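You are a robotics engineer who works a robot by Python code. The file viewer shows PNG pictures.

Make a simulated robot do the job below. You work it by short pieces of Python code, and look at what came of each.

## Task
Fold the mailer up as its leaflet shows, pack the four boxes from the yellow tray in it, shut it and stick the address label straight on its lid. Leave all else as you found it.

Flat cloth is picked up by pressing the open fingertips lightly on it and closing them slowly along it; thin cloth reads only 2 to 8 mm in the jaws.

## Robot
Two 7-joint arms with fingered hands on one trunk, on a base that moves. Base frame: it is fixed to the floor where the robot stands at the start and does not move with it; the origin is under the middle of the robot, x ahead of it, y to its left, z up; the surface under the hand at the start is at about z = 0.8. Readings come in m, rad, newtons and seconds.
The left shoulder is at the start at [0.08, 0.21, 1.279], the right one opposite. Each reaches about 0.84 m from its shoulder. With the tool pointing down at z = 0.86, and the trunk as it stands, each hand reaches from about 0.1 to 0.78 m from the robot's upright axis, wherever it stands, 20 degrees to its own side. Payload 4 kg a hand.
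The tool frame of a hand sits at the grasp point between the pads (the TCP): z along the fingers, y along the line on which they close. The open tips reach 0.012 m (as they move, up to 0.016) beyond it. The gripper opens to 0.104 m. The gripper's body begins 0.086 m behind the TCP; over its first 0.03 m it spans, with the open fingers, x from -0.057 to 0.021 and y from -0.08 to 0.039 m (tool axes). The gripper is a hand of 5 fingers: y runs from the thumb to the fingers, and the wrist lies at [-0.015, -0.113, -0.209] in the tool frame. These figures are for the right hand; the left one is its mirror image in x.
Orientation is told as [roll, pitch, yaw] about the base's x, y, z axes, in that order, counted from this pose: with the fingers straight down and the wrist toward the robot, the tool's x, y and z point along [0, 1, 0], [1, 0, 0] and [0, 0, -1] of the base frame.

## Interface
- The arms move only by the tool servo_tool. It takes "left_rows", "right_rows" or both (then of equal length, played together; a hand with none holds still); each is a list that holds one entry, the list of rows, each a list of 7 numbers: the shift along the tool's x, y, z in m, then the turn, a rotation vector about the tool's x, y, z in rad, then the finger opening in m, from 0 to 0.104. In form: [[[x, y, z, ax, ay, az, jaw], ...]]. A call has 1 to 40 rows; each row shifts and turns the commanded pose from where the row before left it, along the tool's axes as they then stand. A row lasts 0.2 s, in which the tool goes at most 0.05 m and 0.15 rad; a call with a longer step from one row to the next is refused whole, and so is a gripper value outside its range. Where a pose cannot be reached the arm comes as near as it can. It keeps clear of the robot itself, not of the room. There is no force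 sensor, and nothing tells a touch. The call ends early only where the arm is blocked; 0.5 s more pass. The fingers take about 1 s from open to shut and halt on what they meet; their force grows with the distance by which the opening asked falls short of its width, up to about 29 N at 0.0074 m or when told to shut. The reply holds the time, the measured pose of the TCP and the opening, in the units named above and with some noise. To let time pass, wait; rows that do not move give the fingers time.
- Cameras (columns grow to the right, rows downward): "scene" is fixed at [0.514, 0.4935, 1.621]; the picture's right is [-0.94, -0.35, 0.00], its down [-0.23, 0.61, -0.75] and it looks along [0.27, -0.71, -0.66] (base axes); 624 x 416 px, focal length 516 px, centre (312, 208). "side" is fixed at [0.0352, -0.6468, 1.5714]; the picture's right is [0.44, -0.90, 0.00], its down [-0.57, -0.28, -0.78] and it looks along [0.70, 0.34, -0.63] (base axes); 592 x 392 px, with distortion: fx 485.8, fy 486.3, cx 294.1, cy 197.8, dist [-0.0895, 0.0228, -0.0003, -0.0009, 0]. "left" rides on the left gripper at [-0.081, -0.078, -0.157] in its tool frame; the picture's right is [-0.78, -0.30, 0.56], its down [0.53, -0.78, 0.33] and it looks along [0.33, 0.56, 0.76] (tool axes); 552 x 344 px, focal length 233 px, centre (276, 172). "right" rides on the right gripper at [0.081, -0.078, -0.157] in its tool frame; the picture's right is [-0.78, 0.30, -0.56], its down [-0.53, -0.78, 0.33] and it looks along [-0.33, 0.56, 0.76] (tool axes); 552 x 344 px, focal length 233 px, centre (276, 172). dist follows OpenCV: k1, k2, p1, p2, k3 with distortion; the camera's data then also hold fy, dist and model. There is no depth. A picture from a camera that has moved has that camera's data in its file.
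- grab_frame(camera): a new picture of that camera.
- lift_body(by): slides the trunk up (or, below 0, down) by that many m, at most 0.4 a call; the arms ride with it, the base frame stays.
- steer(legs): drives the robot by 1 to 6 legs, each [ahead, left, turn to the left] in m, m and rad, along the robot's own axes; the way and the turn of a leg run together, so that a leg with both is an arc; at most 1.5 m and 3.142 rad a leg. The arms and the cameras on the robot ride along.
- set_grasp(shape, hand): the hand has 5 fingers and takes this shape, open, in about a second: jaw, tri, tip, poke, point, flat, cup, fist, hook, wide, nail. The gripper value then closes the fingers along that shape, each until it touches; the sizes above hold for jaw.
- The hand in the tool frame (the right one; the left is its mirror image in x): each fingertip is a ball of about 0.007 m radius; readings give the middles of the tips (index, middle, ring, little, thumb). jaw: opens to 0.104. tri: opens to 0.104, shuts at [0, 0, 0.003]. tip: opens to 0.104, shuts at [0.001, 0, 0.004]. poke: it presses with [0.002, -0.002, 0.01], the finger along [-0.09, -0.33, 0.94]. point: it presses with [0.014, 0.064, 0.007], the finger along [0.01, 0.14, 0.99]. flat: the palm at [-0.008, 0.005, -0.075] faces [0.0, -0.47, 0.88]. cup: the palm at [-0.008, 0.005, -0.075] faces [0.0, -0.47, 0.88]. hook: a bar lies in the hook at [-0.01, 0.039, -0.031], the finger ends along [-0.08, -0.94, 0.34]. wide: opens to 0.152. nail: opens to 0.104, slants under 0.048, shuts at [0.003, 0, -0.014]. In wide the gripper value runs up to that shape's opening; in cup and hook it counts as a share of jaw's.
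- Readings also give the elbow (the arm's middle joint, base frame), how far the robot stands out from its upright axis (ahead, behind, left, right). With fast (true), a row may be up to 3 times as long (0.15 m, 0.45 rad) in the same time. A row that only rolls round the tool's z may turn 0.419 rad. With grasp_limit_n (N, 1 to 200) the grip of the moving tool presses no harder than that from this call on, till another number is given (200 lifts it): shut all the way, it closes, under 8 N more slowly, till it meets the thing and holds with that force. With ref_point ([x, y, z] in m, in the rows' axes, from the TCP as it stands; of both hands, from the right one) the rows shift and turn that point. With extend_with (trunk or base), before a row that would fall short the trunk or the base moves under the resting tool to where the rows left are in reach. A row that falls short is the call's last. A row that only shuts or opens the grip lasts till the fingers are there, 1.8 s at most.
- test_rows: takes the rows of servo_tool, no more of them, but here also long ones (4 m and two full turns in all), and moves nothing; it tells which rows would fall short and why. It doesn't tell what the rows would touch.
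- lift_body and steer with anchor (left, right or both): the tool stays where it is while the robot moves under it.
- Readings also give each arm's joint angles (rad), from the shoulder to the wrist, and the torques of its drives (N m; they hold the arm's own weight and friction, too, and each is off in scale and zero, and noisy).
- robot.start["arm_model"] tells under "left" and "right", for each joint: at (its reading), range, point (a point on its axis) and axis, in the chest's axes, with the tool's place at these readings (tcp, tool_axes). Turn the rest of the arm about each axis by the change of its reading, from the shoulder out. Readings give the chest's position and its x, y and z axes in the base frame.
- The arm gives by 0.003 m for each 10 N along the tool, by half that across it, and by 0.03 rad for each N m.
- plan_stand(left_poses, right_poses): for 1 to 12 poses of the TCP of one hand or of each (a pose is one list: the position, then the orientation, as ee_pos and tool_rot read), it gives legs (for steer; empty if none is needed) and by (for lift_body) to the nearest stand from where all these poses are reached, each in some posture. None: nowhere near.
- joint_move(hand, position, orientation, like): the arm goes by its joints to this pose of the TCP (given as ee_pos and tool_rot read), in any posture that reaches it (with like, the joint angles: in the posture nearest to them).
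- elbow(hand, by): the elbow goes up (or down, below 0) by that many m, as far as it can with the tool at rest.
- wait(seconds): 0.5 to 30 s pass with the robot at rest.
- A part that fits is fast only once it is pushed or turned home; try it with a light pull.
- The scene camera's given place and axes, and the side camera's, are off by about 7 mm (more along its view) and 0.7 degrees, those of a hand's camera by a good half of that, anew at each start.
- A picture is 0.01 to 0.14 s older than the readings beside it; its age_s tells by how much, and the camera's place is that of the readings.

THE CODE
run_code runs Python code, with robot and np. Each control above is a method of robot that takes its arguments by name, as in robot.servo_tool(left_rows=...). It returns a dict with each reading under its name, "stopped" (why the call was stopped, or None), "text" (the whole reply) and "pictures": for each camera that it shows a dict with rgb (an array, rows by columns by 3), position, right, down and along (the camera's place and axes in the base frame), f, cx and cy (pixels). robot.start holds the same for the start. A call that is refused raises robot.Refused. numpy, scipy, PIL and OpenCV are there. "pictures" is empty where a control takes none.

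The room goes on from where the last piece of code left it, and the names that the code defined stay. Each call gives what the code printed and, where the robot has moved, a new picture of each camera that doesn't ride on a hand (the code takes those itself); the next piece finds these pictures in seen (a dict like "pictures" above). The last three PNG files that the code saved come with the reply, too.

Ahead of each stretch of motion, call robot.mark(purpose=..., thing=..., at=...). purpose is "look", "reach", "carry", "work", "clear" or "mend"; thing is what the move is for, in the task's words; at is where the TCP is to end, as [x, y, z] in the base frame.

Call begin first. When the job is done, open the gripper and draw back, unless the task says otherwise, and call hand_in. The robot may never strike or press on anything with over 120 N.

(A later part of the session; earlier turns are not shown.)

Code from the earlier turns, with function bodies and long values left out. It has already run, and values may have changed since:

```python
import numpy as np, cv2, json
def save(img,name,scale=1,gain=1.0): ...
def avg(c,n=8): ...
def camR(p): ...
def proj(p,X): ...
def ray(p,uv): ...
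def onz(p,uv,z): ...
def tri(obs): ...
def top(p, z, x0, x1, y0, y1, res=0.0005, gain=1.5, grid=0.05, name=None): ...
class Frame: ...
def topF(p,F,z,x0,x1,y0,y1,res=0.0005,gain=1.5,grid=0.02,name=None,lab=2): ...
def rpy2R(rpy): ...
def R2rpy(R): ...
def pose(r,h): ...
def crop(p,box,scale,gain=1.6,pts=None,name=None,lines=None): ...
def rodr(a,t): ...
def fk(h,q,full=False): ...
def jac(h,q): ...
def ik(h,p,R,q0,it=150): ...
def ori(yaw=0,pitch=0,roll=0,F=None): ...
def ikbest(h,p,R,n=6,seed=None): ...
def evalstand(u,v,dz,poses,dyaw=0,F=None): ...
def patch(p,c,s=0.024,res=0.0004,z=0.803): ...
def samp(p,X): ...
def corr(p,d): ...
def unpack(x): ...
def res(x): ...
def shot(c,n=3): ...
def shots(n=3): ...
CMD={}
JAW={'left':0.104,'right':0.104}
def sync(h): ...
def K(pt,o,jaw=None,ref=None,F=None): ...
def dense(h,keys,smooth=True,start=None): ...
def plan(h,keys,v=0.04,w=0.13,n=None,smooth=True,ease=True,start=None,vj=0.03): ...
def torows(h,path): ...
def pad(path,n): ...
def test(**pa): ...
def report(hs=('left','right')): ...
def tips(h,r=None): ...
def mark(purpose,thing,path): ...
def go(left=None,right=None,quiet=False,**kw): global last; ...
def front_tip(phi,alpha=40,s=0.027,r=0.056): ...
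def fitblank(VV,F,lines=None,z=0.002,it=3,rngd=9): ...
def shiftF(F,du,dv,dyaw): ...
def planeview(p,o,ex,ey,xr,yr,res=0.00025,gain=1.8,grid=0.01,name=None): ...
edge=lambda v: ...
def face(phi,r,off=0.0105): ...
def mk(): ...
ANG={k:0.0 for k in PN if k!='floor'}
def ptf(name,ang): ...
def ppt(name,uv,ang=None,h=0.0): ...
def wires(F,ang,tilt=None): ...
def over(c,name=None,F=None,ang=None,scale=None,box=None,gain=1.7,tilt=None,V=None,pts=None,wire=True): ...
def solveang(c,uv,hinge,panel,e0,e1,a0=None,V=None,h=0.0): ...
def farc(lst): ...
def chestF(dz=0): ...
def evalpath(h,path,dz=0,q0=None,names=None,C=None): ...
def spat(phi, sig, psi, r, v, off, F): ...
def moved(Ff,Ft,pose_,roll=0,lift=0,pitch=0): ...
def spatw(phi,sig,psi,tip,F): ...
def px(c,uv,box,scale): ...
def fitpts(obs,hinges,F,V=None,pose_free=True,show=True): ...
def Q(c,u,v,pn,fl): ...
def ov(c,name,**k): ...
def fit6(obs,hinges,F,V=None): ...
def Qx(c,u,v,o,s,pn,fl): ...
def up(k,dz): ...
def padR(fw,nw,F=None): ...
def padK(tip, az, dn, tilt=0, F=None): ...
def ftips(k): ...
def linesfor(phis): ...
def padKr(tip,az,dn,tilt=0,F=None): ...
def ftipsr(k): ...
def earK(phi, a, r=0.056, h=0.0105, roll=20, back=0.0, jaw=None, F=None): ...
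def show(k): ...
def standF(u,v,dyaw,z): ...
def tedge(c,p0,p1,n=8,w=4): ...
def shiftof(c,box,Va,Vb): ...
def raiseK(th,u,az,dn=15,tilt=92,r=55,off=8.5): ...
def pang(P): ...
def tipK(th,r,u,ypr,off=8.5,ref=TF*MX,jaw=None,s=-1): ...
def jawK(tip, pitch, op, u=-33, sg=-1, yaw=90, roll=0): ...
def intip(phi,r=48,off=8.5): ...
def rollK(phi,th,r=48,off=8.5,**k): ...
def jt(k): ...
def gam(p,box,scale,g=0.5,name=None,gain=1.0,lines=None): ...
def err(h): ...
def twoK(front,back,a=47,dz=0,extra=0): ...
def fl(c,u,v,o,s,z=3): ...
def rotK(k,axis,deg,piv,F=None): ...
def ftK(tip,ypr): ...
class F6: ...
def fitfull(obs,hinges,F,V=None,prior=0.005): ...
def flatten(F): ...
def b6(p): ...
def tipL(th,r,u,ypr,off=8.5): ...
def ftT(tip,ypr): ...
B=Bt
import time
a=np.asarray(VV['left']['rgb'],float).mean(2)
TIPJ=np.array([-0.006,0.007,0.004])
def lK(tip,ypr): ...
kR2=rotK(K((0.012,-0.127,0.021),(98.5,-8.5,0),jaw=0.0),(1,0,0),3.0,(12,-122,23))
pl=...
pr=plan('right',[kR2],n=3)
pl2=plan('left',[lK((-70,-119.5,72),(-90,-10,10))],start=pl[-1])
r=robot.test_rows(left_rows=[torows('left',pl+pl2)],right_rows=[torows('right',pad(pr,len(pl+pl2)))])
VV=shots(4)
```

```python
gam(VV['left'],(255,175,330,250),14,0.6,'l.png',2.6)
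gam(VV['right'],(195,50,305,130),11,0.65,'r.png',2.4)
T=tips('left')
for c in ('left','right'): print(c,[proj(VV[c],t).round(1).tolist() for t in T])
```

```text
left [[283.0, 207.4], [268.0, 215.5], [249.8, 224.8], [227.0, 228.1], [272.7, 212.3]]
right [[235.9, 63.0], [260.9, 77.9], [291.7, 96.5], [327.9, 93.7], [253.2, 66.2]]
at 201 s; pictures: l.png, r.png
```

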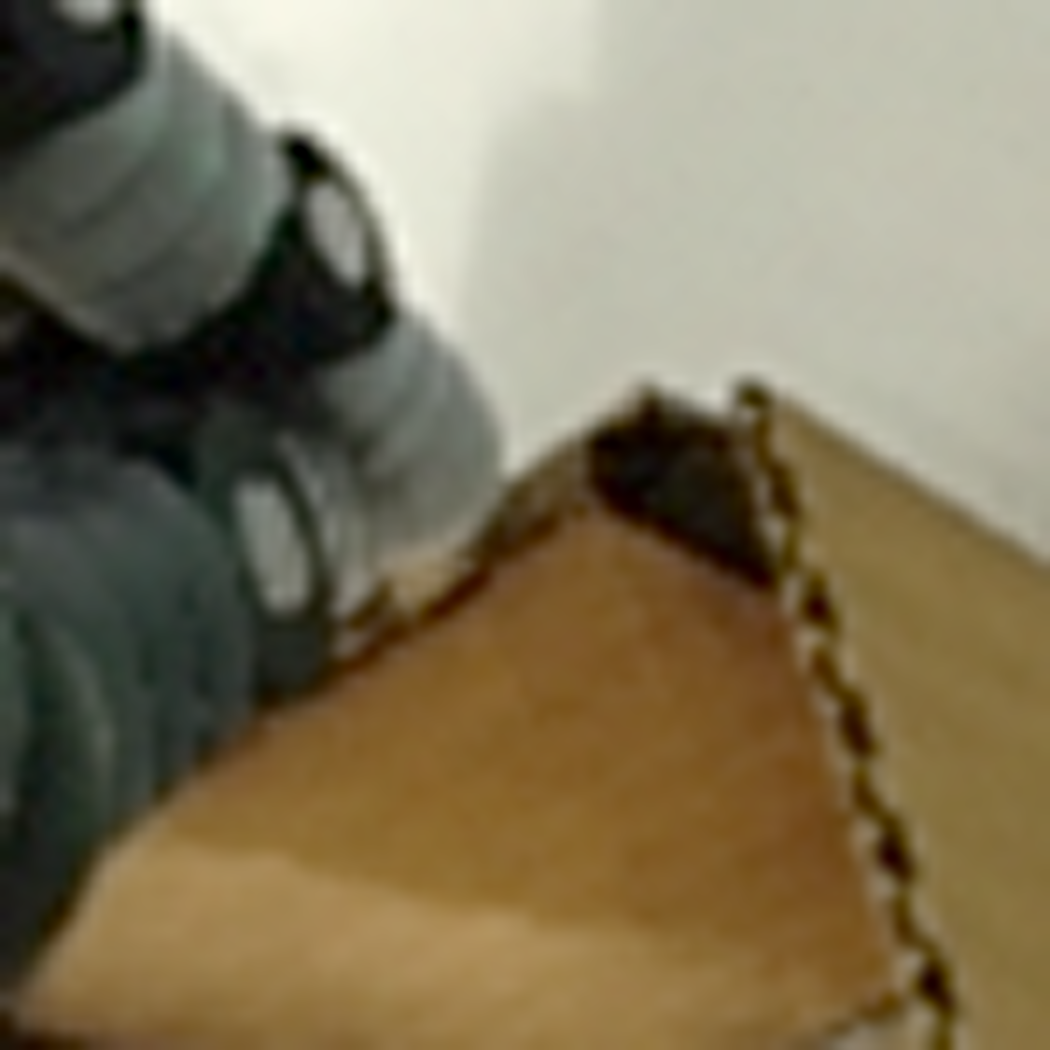

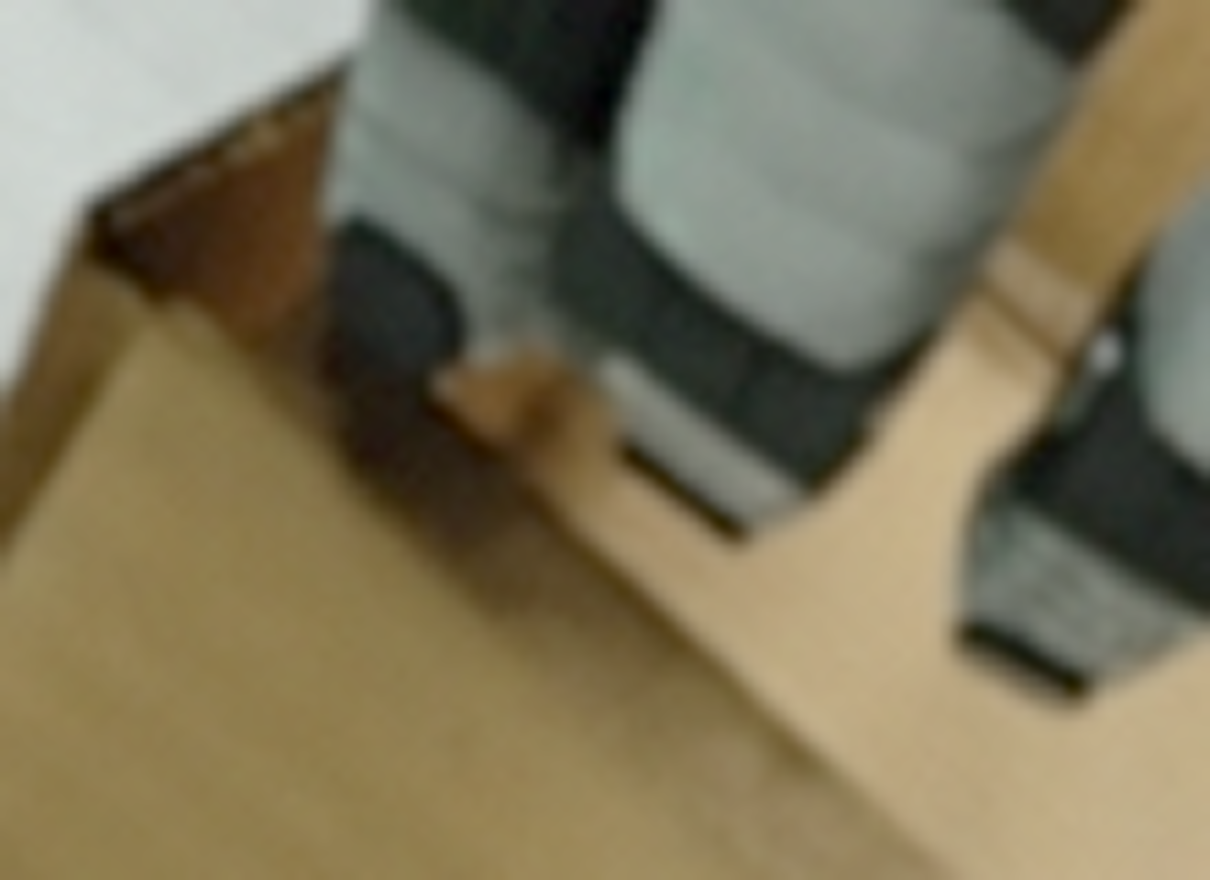

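```python
def T2(*obs):
    A=np.zeros((3,3)); b=np.zeros(3); L=[]
    for c,uv in obs:
        p=VV[c]; d=onz(p,np.array(uv,float),0.0)-p['position']; d/=np.linalg.norm(d); M=np.eye(3)-np.outer(d,d); A+=M; b+=M@p['position']; L.append((M,p['position']))
    X=np.linalg.solve(A,b); return (B.l(X)*1000).round(1),[round(float(np.linalg.norm(M@(X-o)))*1000,1) for M,o in L]
print('outer corner',T2(('left',(301.1,203.2)),('right',(210.9,77.7))))
print('front wall corner',T2(('left',(308.5,202.8)),('right',(203.5,69.3))))
print('nail middle',fl('right',690,500,(195,50),11,89),' inner edge',fl('right',740,690,(195,50),11,79),fl('left',585,495,(255,175),14,79))
```

```text
outer corner (array([ -79.4, -122.9,   76.7]), [1.1, 1.1])
front wall corner (array([ -85.9, -119.7,   75.4]), [1.1, 1.1])
nail middle [ -52.6 -121.7]  inner edge [ -44.2 -115.7] [ -75.7 -117.8]
at 201 s; pictures: none, as the robot has not moved
```

```python
def sh(h,d,jaw=None,k=None):
    k=k or CMD[h]; return (k[0]+B.R@np.array(d)/1000,k[1],JAW[h] if jaw is None else jaw)
p1=plan('left',[sh('left',(3,1.0,-9))],v=0.005)
p2=plan('left',[sh('left',(0,0,-11),k=p1[-1])],v=0.004,start=p1[-1])
mark('work','spine of the right side wall',p2)
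go(left=p1)
go(right=[sh('right',(0,0,0))],grasp_limit_n=12,quiet=True)
go(left=p2)
time.sleep(0.6); VV=shots(6)
print((B.l(tips('right'))*1000).round(1)); print((B.l(tips('left'))*1000).round(1))
gam(VV['left'],(235,175,345,285),10,0.6,'l.png',2.6)
gam(VV['right'],(165,40,345,190),7,0.65,'r.png',2.4)
```

```text
t 201.4 chest z 1.2785
left tcp [ -63.6 -113.2   89.4] ypr [-89.9 -10.1   9.7] err [-1.8 -2.5  0.7] [-0.1  0.3  0. ] gap 0.0001 q [ 0.48  1.13 -1.99  1.71  1.   -0.42 -0.17] tau [0.29, 4.9, 2.25, 2.64, -0.27, -0.09, -0.24]
right tcp [  12.8 -125.9   23.3] ypr [ 98.3 -11.7  -0.7] err [0.8 1.  2.6] [ 0.3 -0.3 -0.4] gap 0.0115 q [ 0.78  1.03 -1.87  1.15  2.13 -0.96 -1.69] tau [-0.65, 9.65, 2.01, 1.25, -0.27, -0.2, 0.01]
t 203.6 chest z 1.2796
left tcp [ -63.9 -114.7   88.8] ypr [-90.  -10.9  10.2] err [-2.1 -4.  11.1] [-0.9 -0.2  0. ] gap 0.0001 q [ 0.48  1.12 -2.    1.71  0.99 -0.41 -0.18] tau [0.5, 3.4, -3.26, -2.38, -0.38, -2.79, -0.21]
right tcp [  13.2 -126.9   21.8] ypr [ 98.1 -11.7  -0.7] err [ 1.2 -0.   1.1] [ 0.3 -0.3 -0.5] gap 0.0119 q [ 0.78  1.03 -1.87  1.14  2.13 -0.97 -1.7 ] tau [-0.49, 9.65, 2.42, 1.86, -0.05, -0.25, 0.0]
[[   5.1 -110.1   21. ]
 [  21.4 -108.6   22.4]
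 [  37.5 -108.9   26.1]
 [  54.4 -107.3   38.2]
 [  13.6 -128.6   20.6]]
[[ -69.  -117.8   84.3]
 [ -52.1 -115.6   88.7]
 [ -35.6 -113.8   92.5]
 [ -24.7 -113.3  108.4]
 [ -61.1 -113.2   88.5]]
at 204 s; pictures: scene, side, l.png, r.png
```

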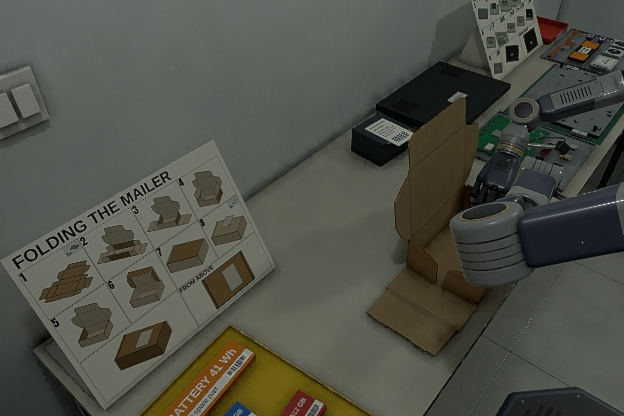

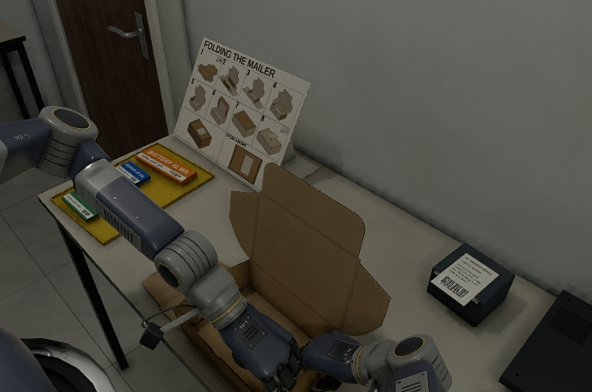

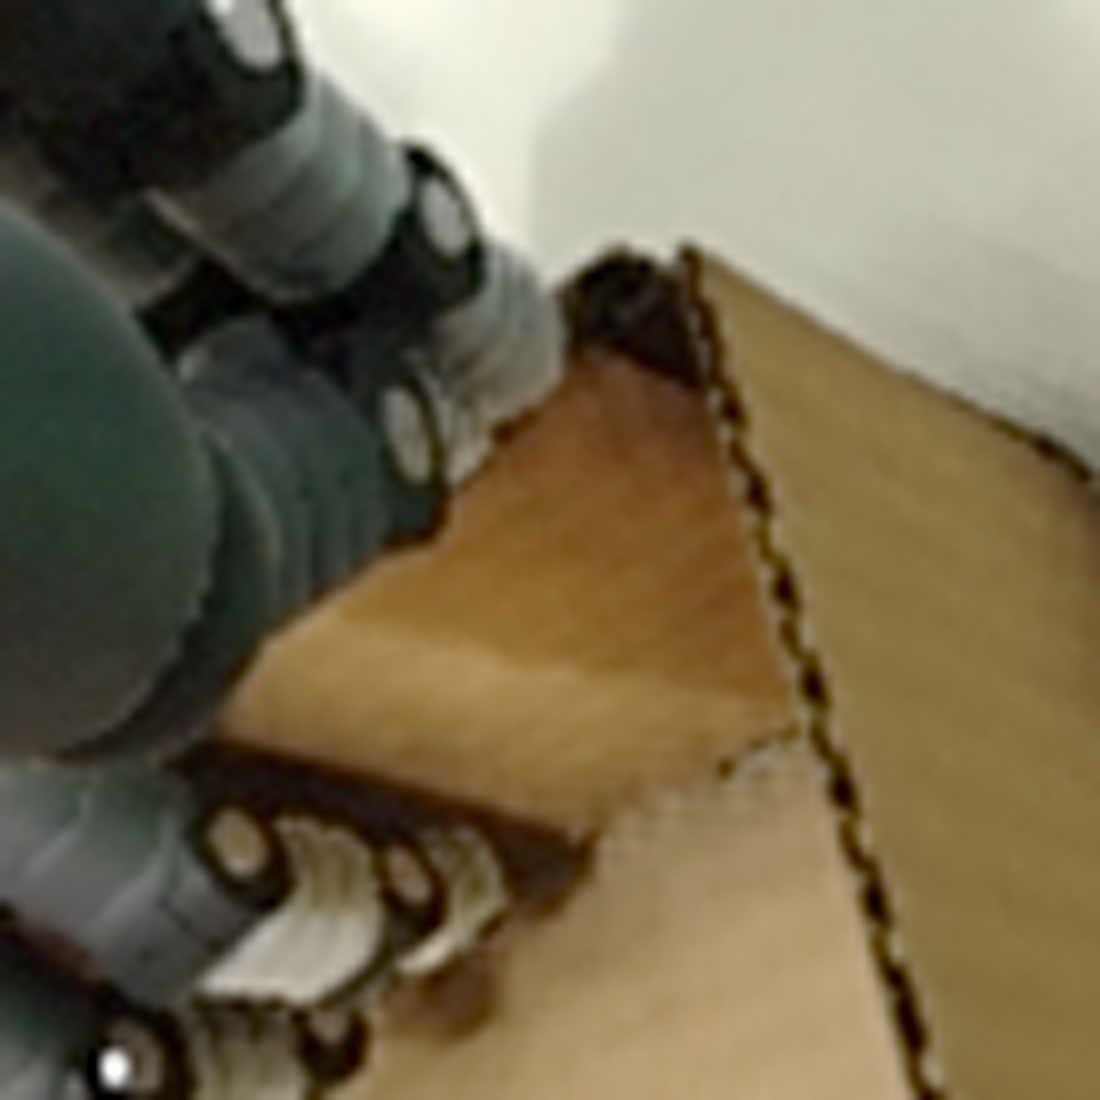

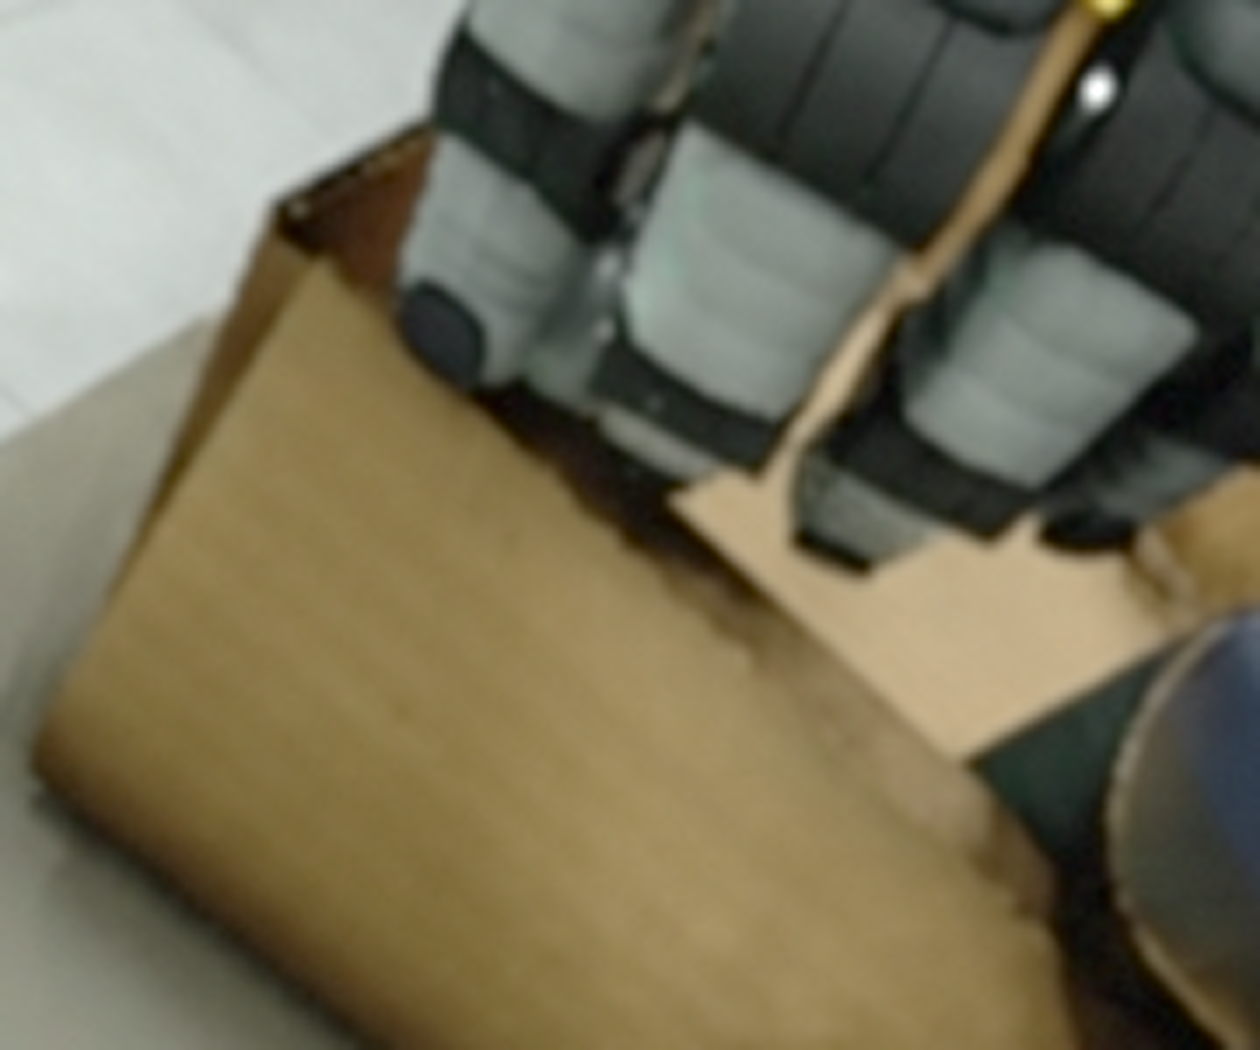

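```python
pr=[sh('right',(0,0,1.5),jaw=0.036)]
mark('work','right inner panel of the mailer',pr); go(right=pr)
time.sleep(0.6); V1=shots(6)
print((B.l(tips('right'))*1000).round(1))
gam(V1['left'],(235,175,345,285),10,0.6,'l.png',2.6)
gam(V1['right'],(165,40,345,190),7,0.65,'r.png',2.4)
```

```text
t 204.5 chest z 1.2794
left tcp [ -64.1 -114.7   88.5] ypr [-90.  -10.8  10. ] err [-2.3 -4.  10.8] [-0.8  0.   0. ] gap 0.0001 q [ 0.48  1.12 -2.    1.71  0.99 -0.4  -0.18] tau [1.22, 3.68, -2.3, -2.81, -0.66, -2.51, -0.27]
right tcp [  12.7 -126.1   20.5] ypr [ 98.4 -11.5  -0.8] err [ 0.7  0.8 -1.7] [ 0.1 -0.3 -0.3] gap 0.0167 q [ 0.78  1.03 -1.87  1.14  2.13 -0.97 -1.69] tau [0.03, 10.19, 4.3, 2.38, 0.65, -0.17, -0.03]
[[   2.8 -105.5   20.5]
 [  20.8 -104.3   21.5]
 [  37.9 -105.2   24.7]
 [  53.3 -103.7   36.3]
 [  13.5 -131.    17. ]]
at 205 s; pictures: scene, side, l.png, r.png
```

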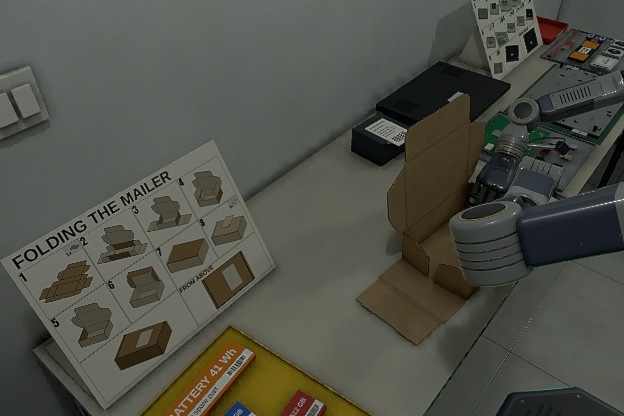

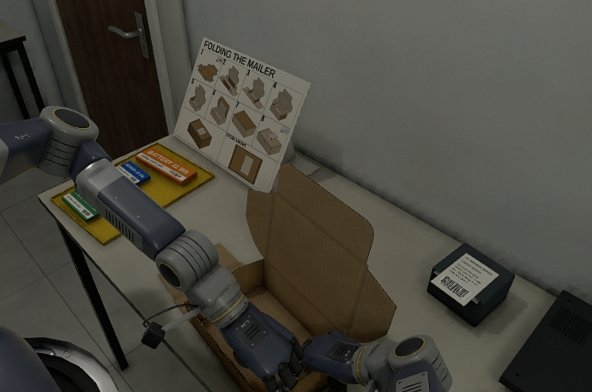

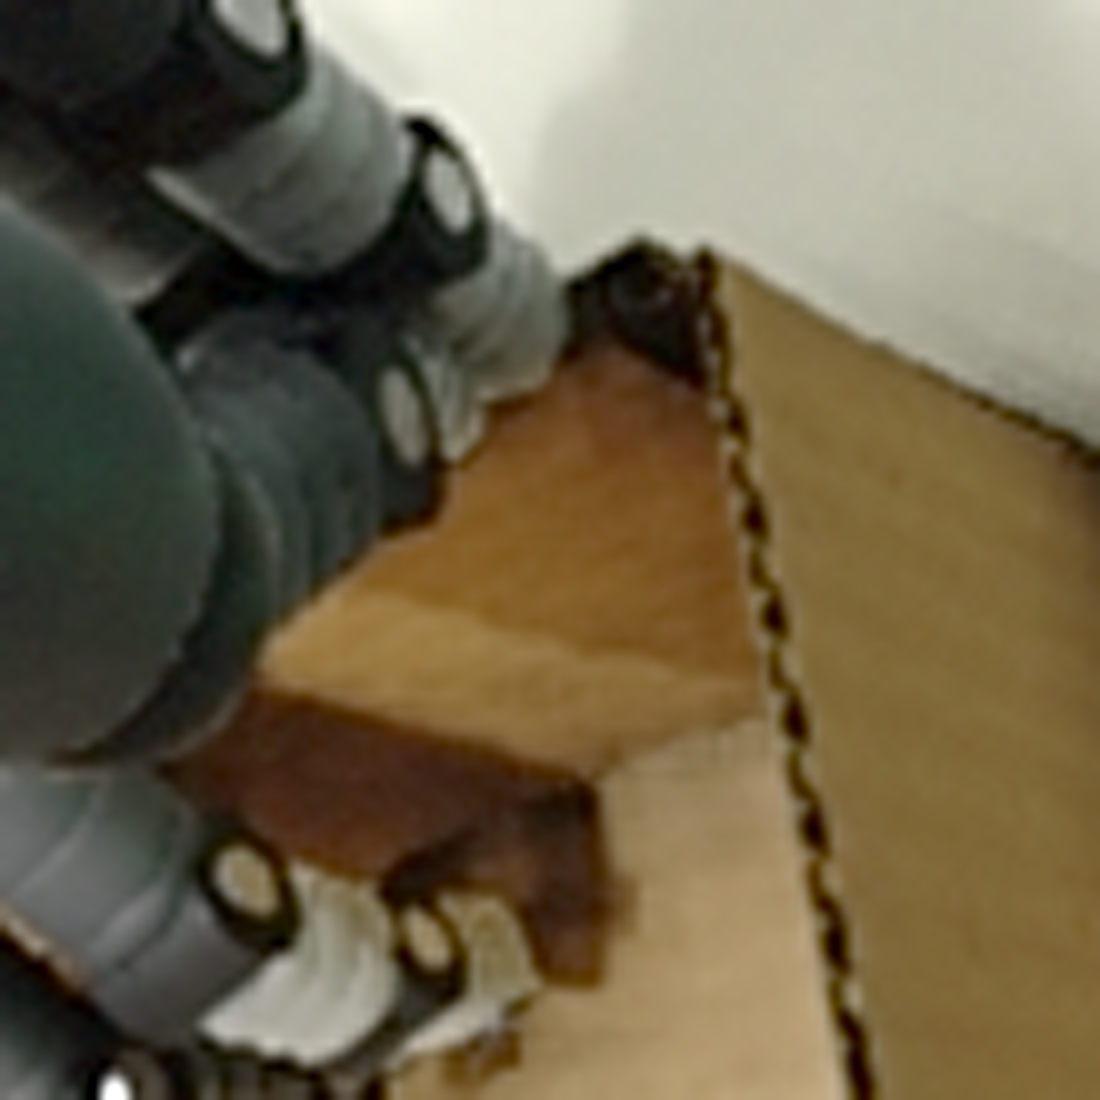

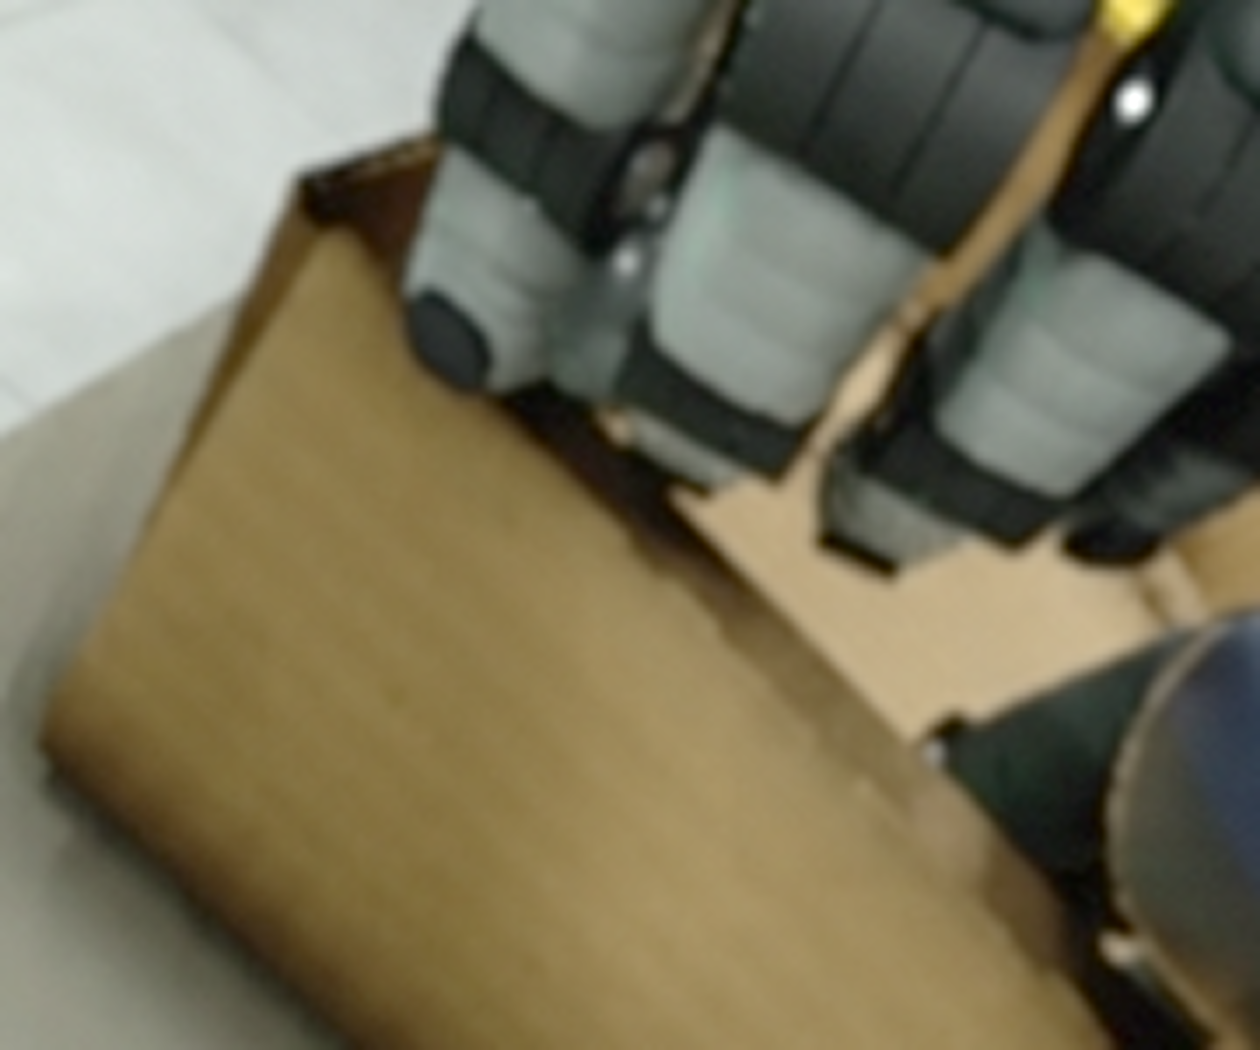

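```python
VV=shots(6)
gam(VV['right'],(140,40,420,300),5,0.6,'r.png',2.2)
ov('side','s.png'); ov('scene','c.png')
r=robot.grab_frame(camera='left'); print({k:v for k,v in r.items() if k not in('pictures','text')})
```

```text
{'stopped': None, 'taken': ''}
at 205 s; pictures: r.png, s.png, c.png
```

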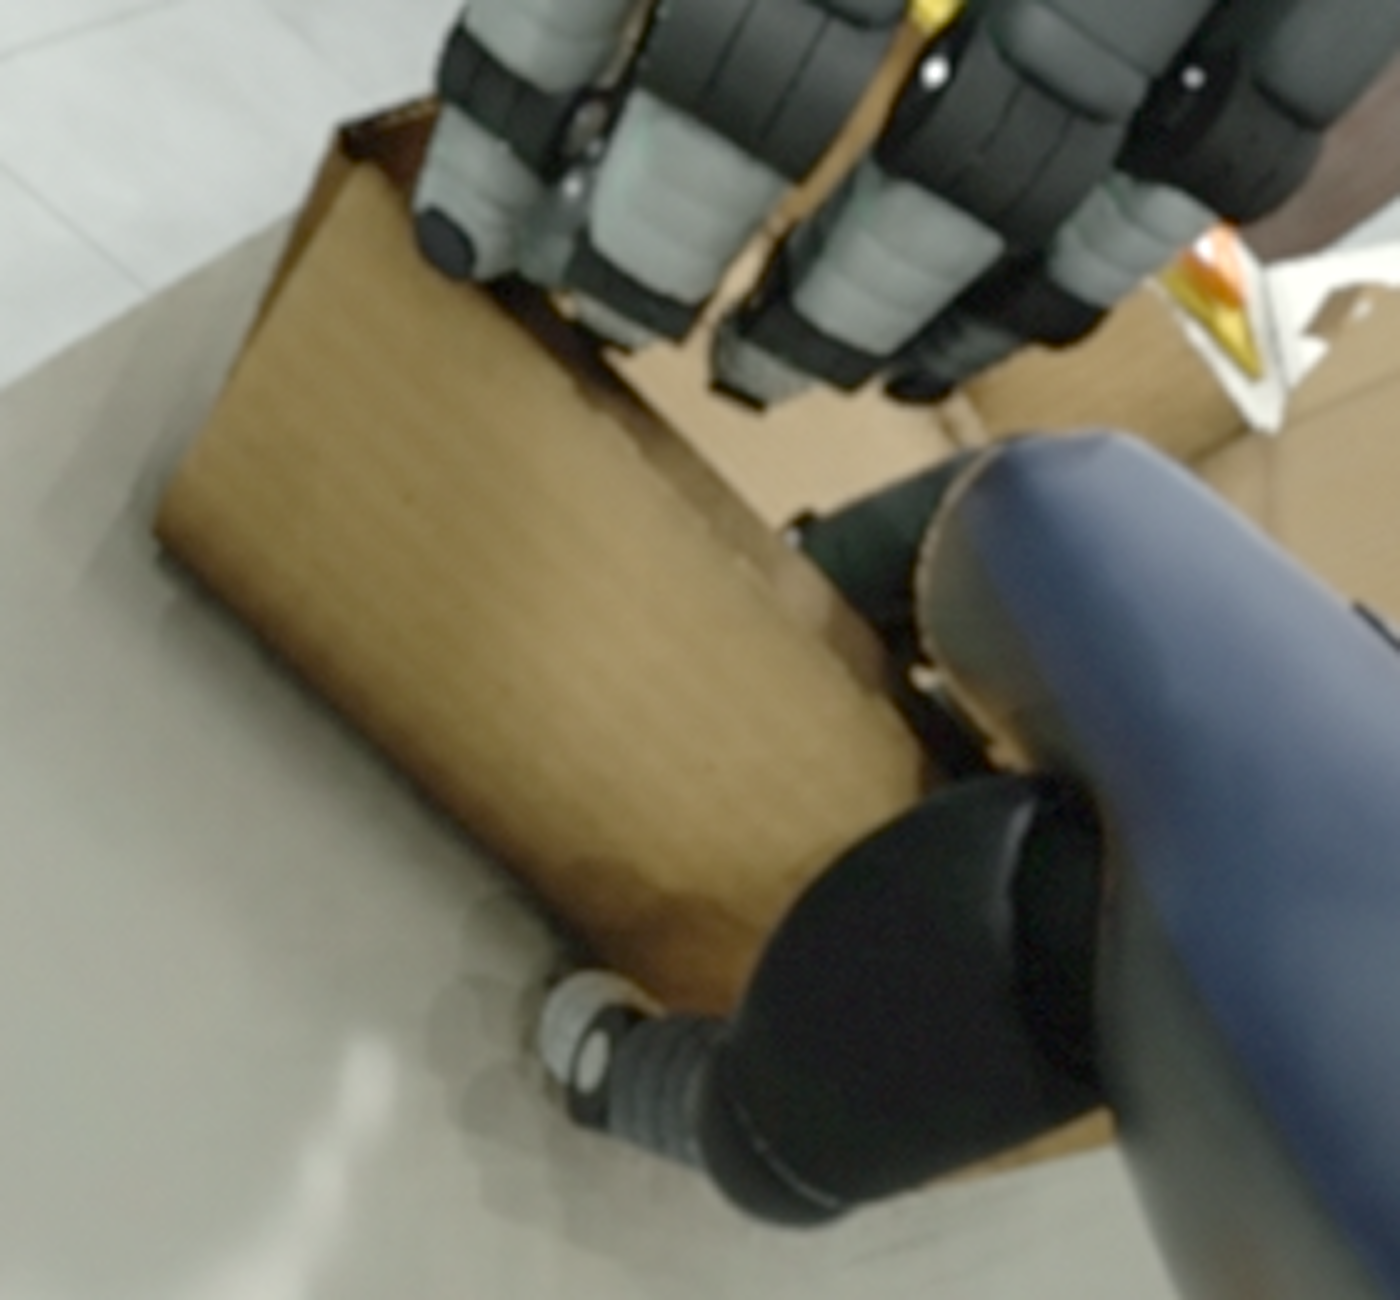

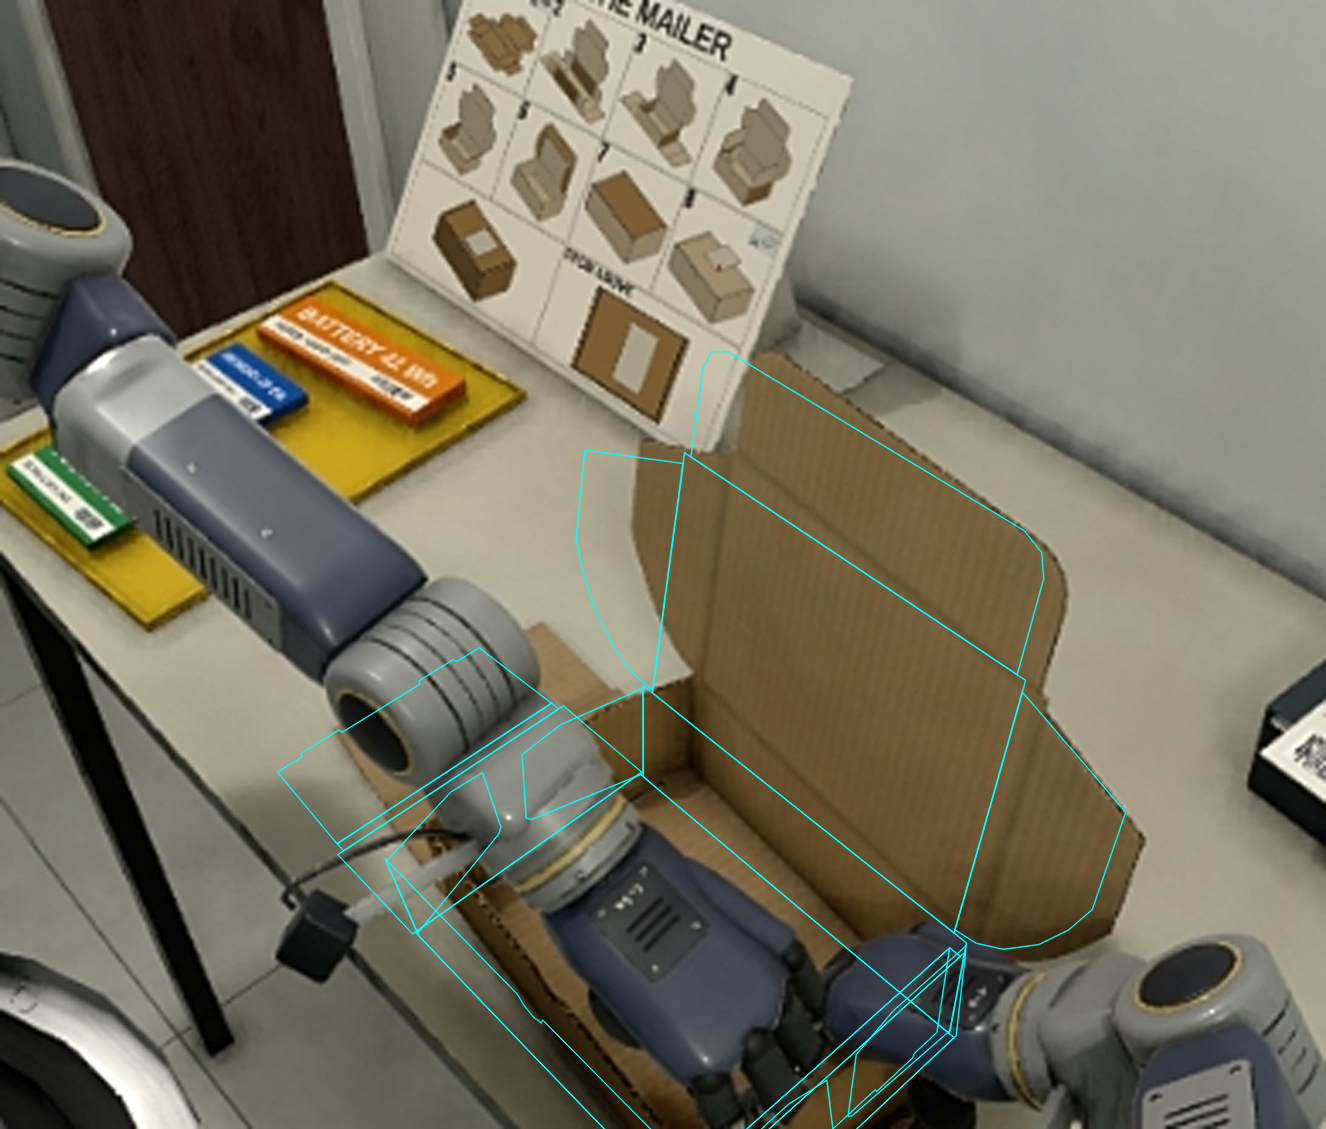

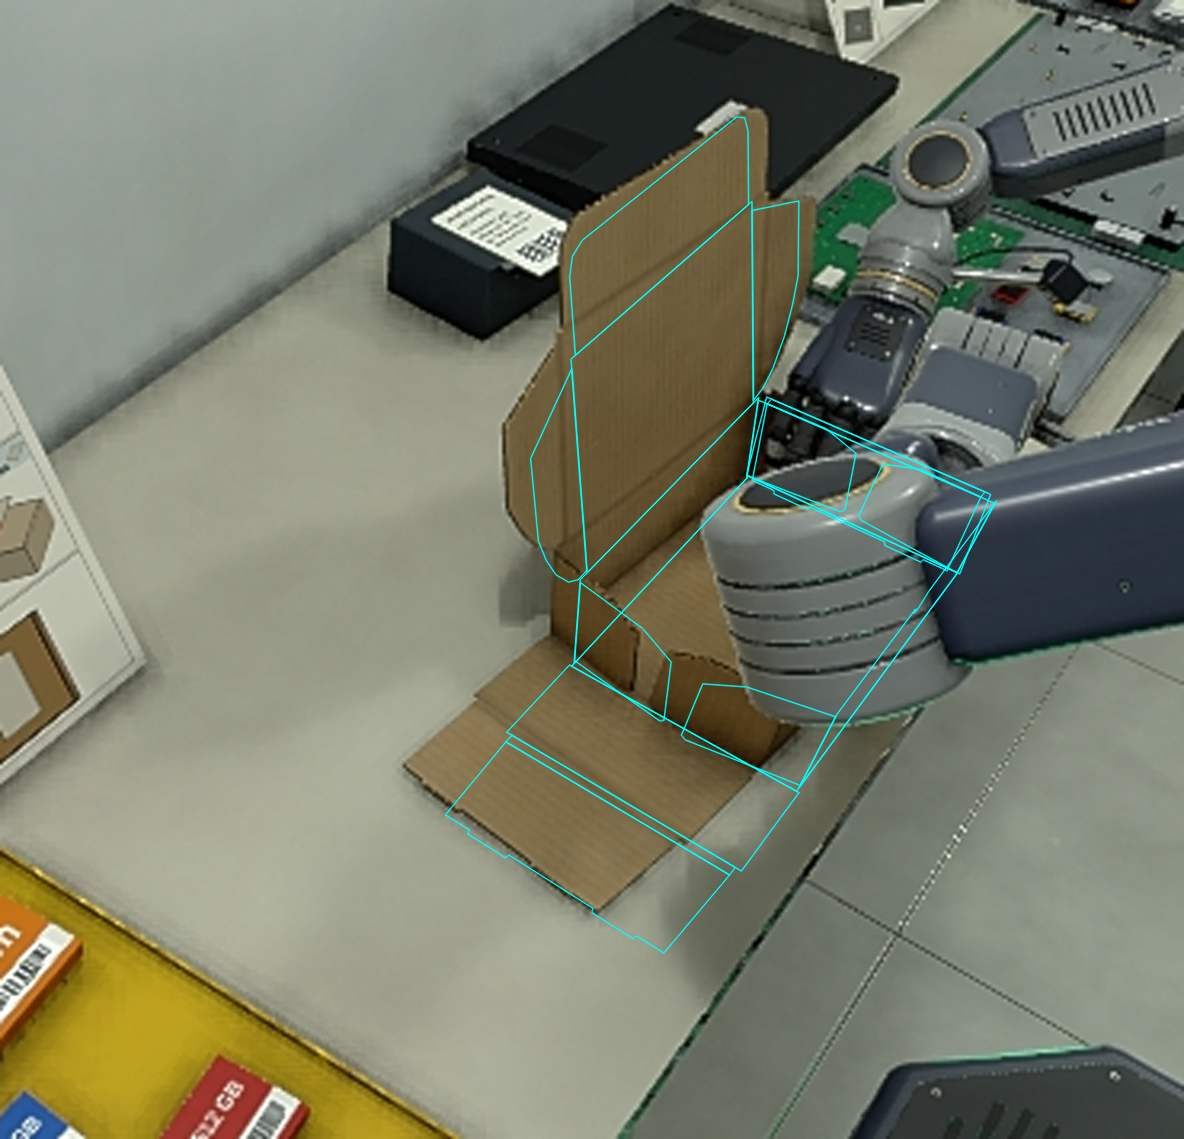

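```python
pl=plan('left',[sh('left',(1.5,2,10)),sh('left',(0,4,26))],v=0.012)
mark('clear','spine of the right side wall',pl); go(left=pl)
time.sleep(1.0); VV=shots(6)
print((B.l(tips('right'))*1000).round(1))
gam(VV['left'],(235,175,365,305),9,0.6,'l.png',2.6)
gam(VV['right'],(140,40,420,300),5,0.6,'r.png',2.2)
ov('scene','c.png')
```

```text
t 206.3 chest z 1.2792
left tcp [ -62.8 -108.3  102.5] ypr [-90.   -9.9  10. ] err [-1.  -1.6 -1.2] [ 0.1 -0.  -0. ] gap 0.0001 q [ 0.49  1.17 -1.99  1.75  1.01 -0.44 -0.15] tau [0.05, 5.3, 4.4, 4.53, -0.08, 1.09, -0.04]
right tcp [  12.6 -128.    19.8] ypr [ 98.4 -11.6  -0.8] err [ 0.6 -1.1 -2.4] [ 0.2 -0.3 -0.3] gap 0.0367 q [ 0.78  1.03 -1.87  1.15  2.13 -0.97 -1.7 ] tau [-0.69, 10.08, 4.67, 2.5, 0.8, -0.11, 0.0]
[[   3.9 -104.1   21.1]
 [  19.8 -101.3   20.6]
 [  36.7 -100.    24.2]
 [  51.8  -97.7   37.9]
 [  17.  -152.6   11.6]]
at 206 s; pictures: scene, side, l.png, r.png, c.png
```

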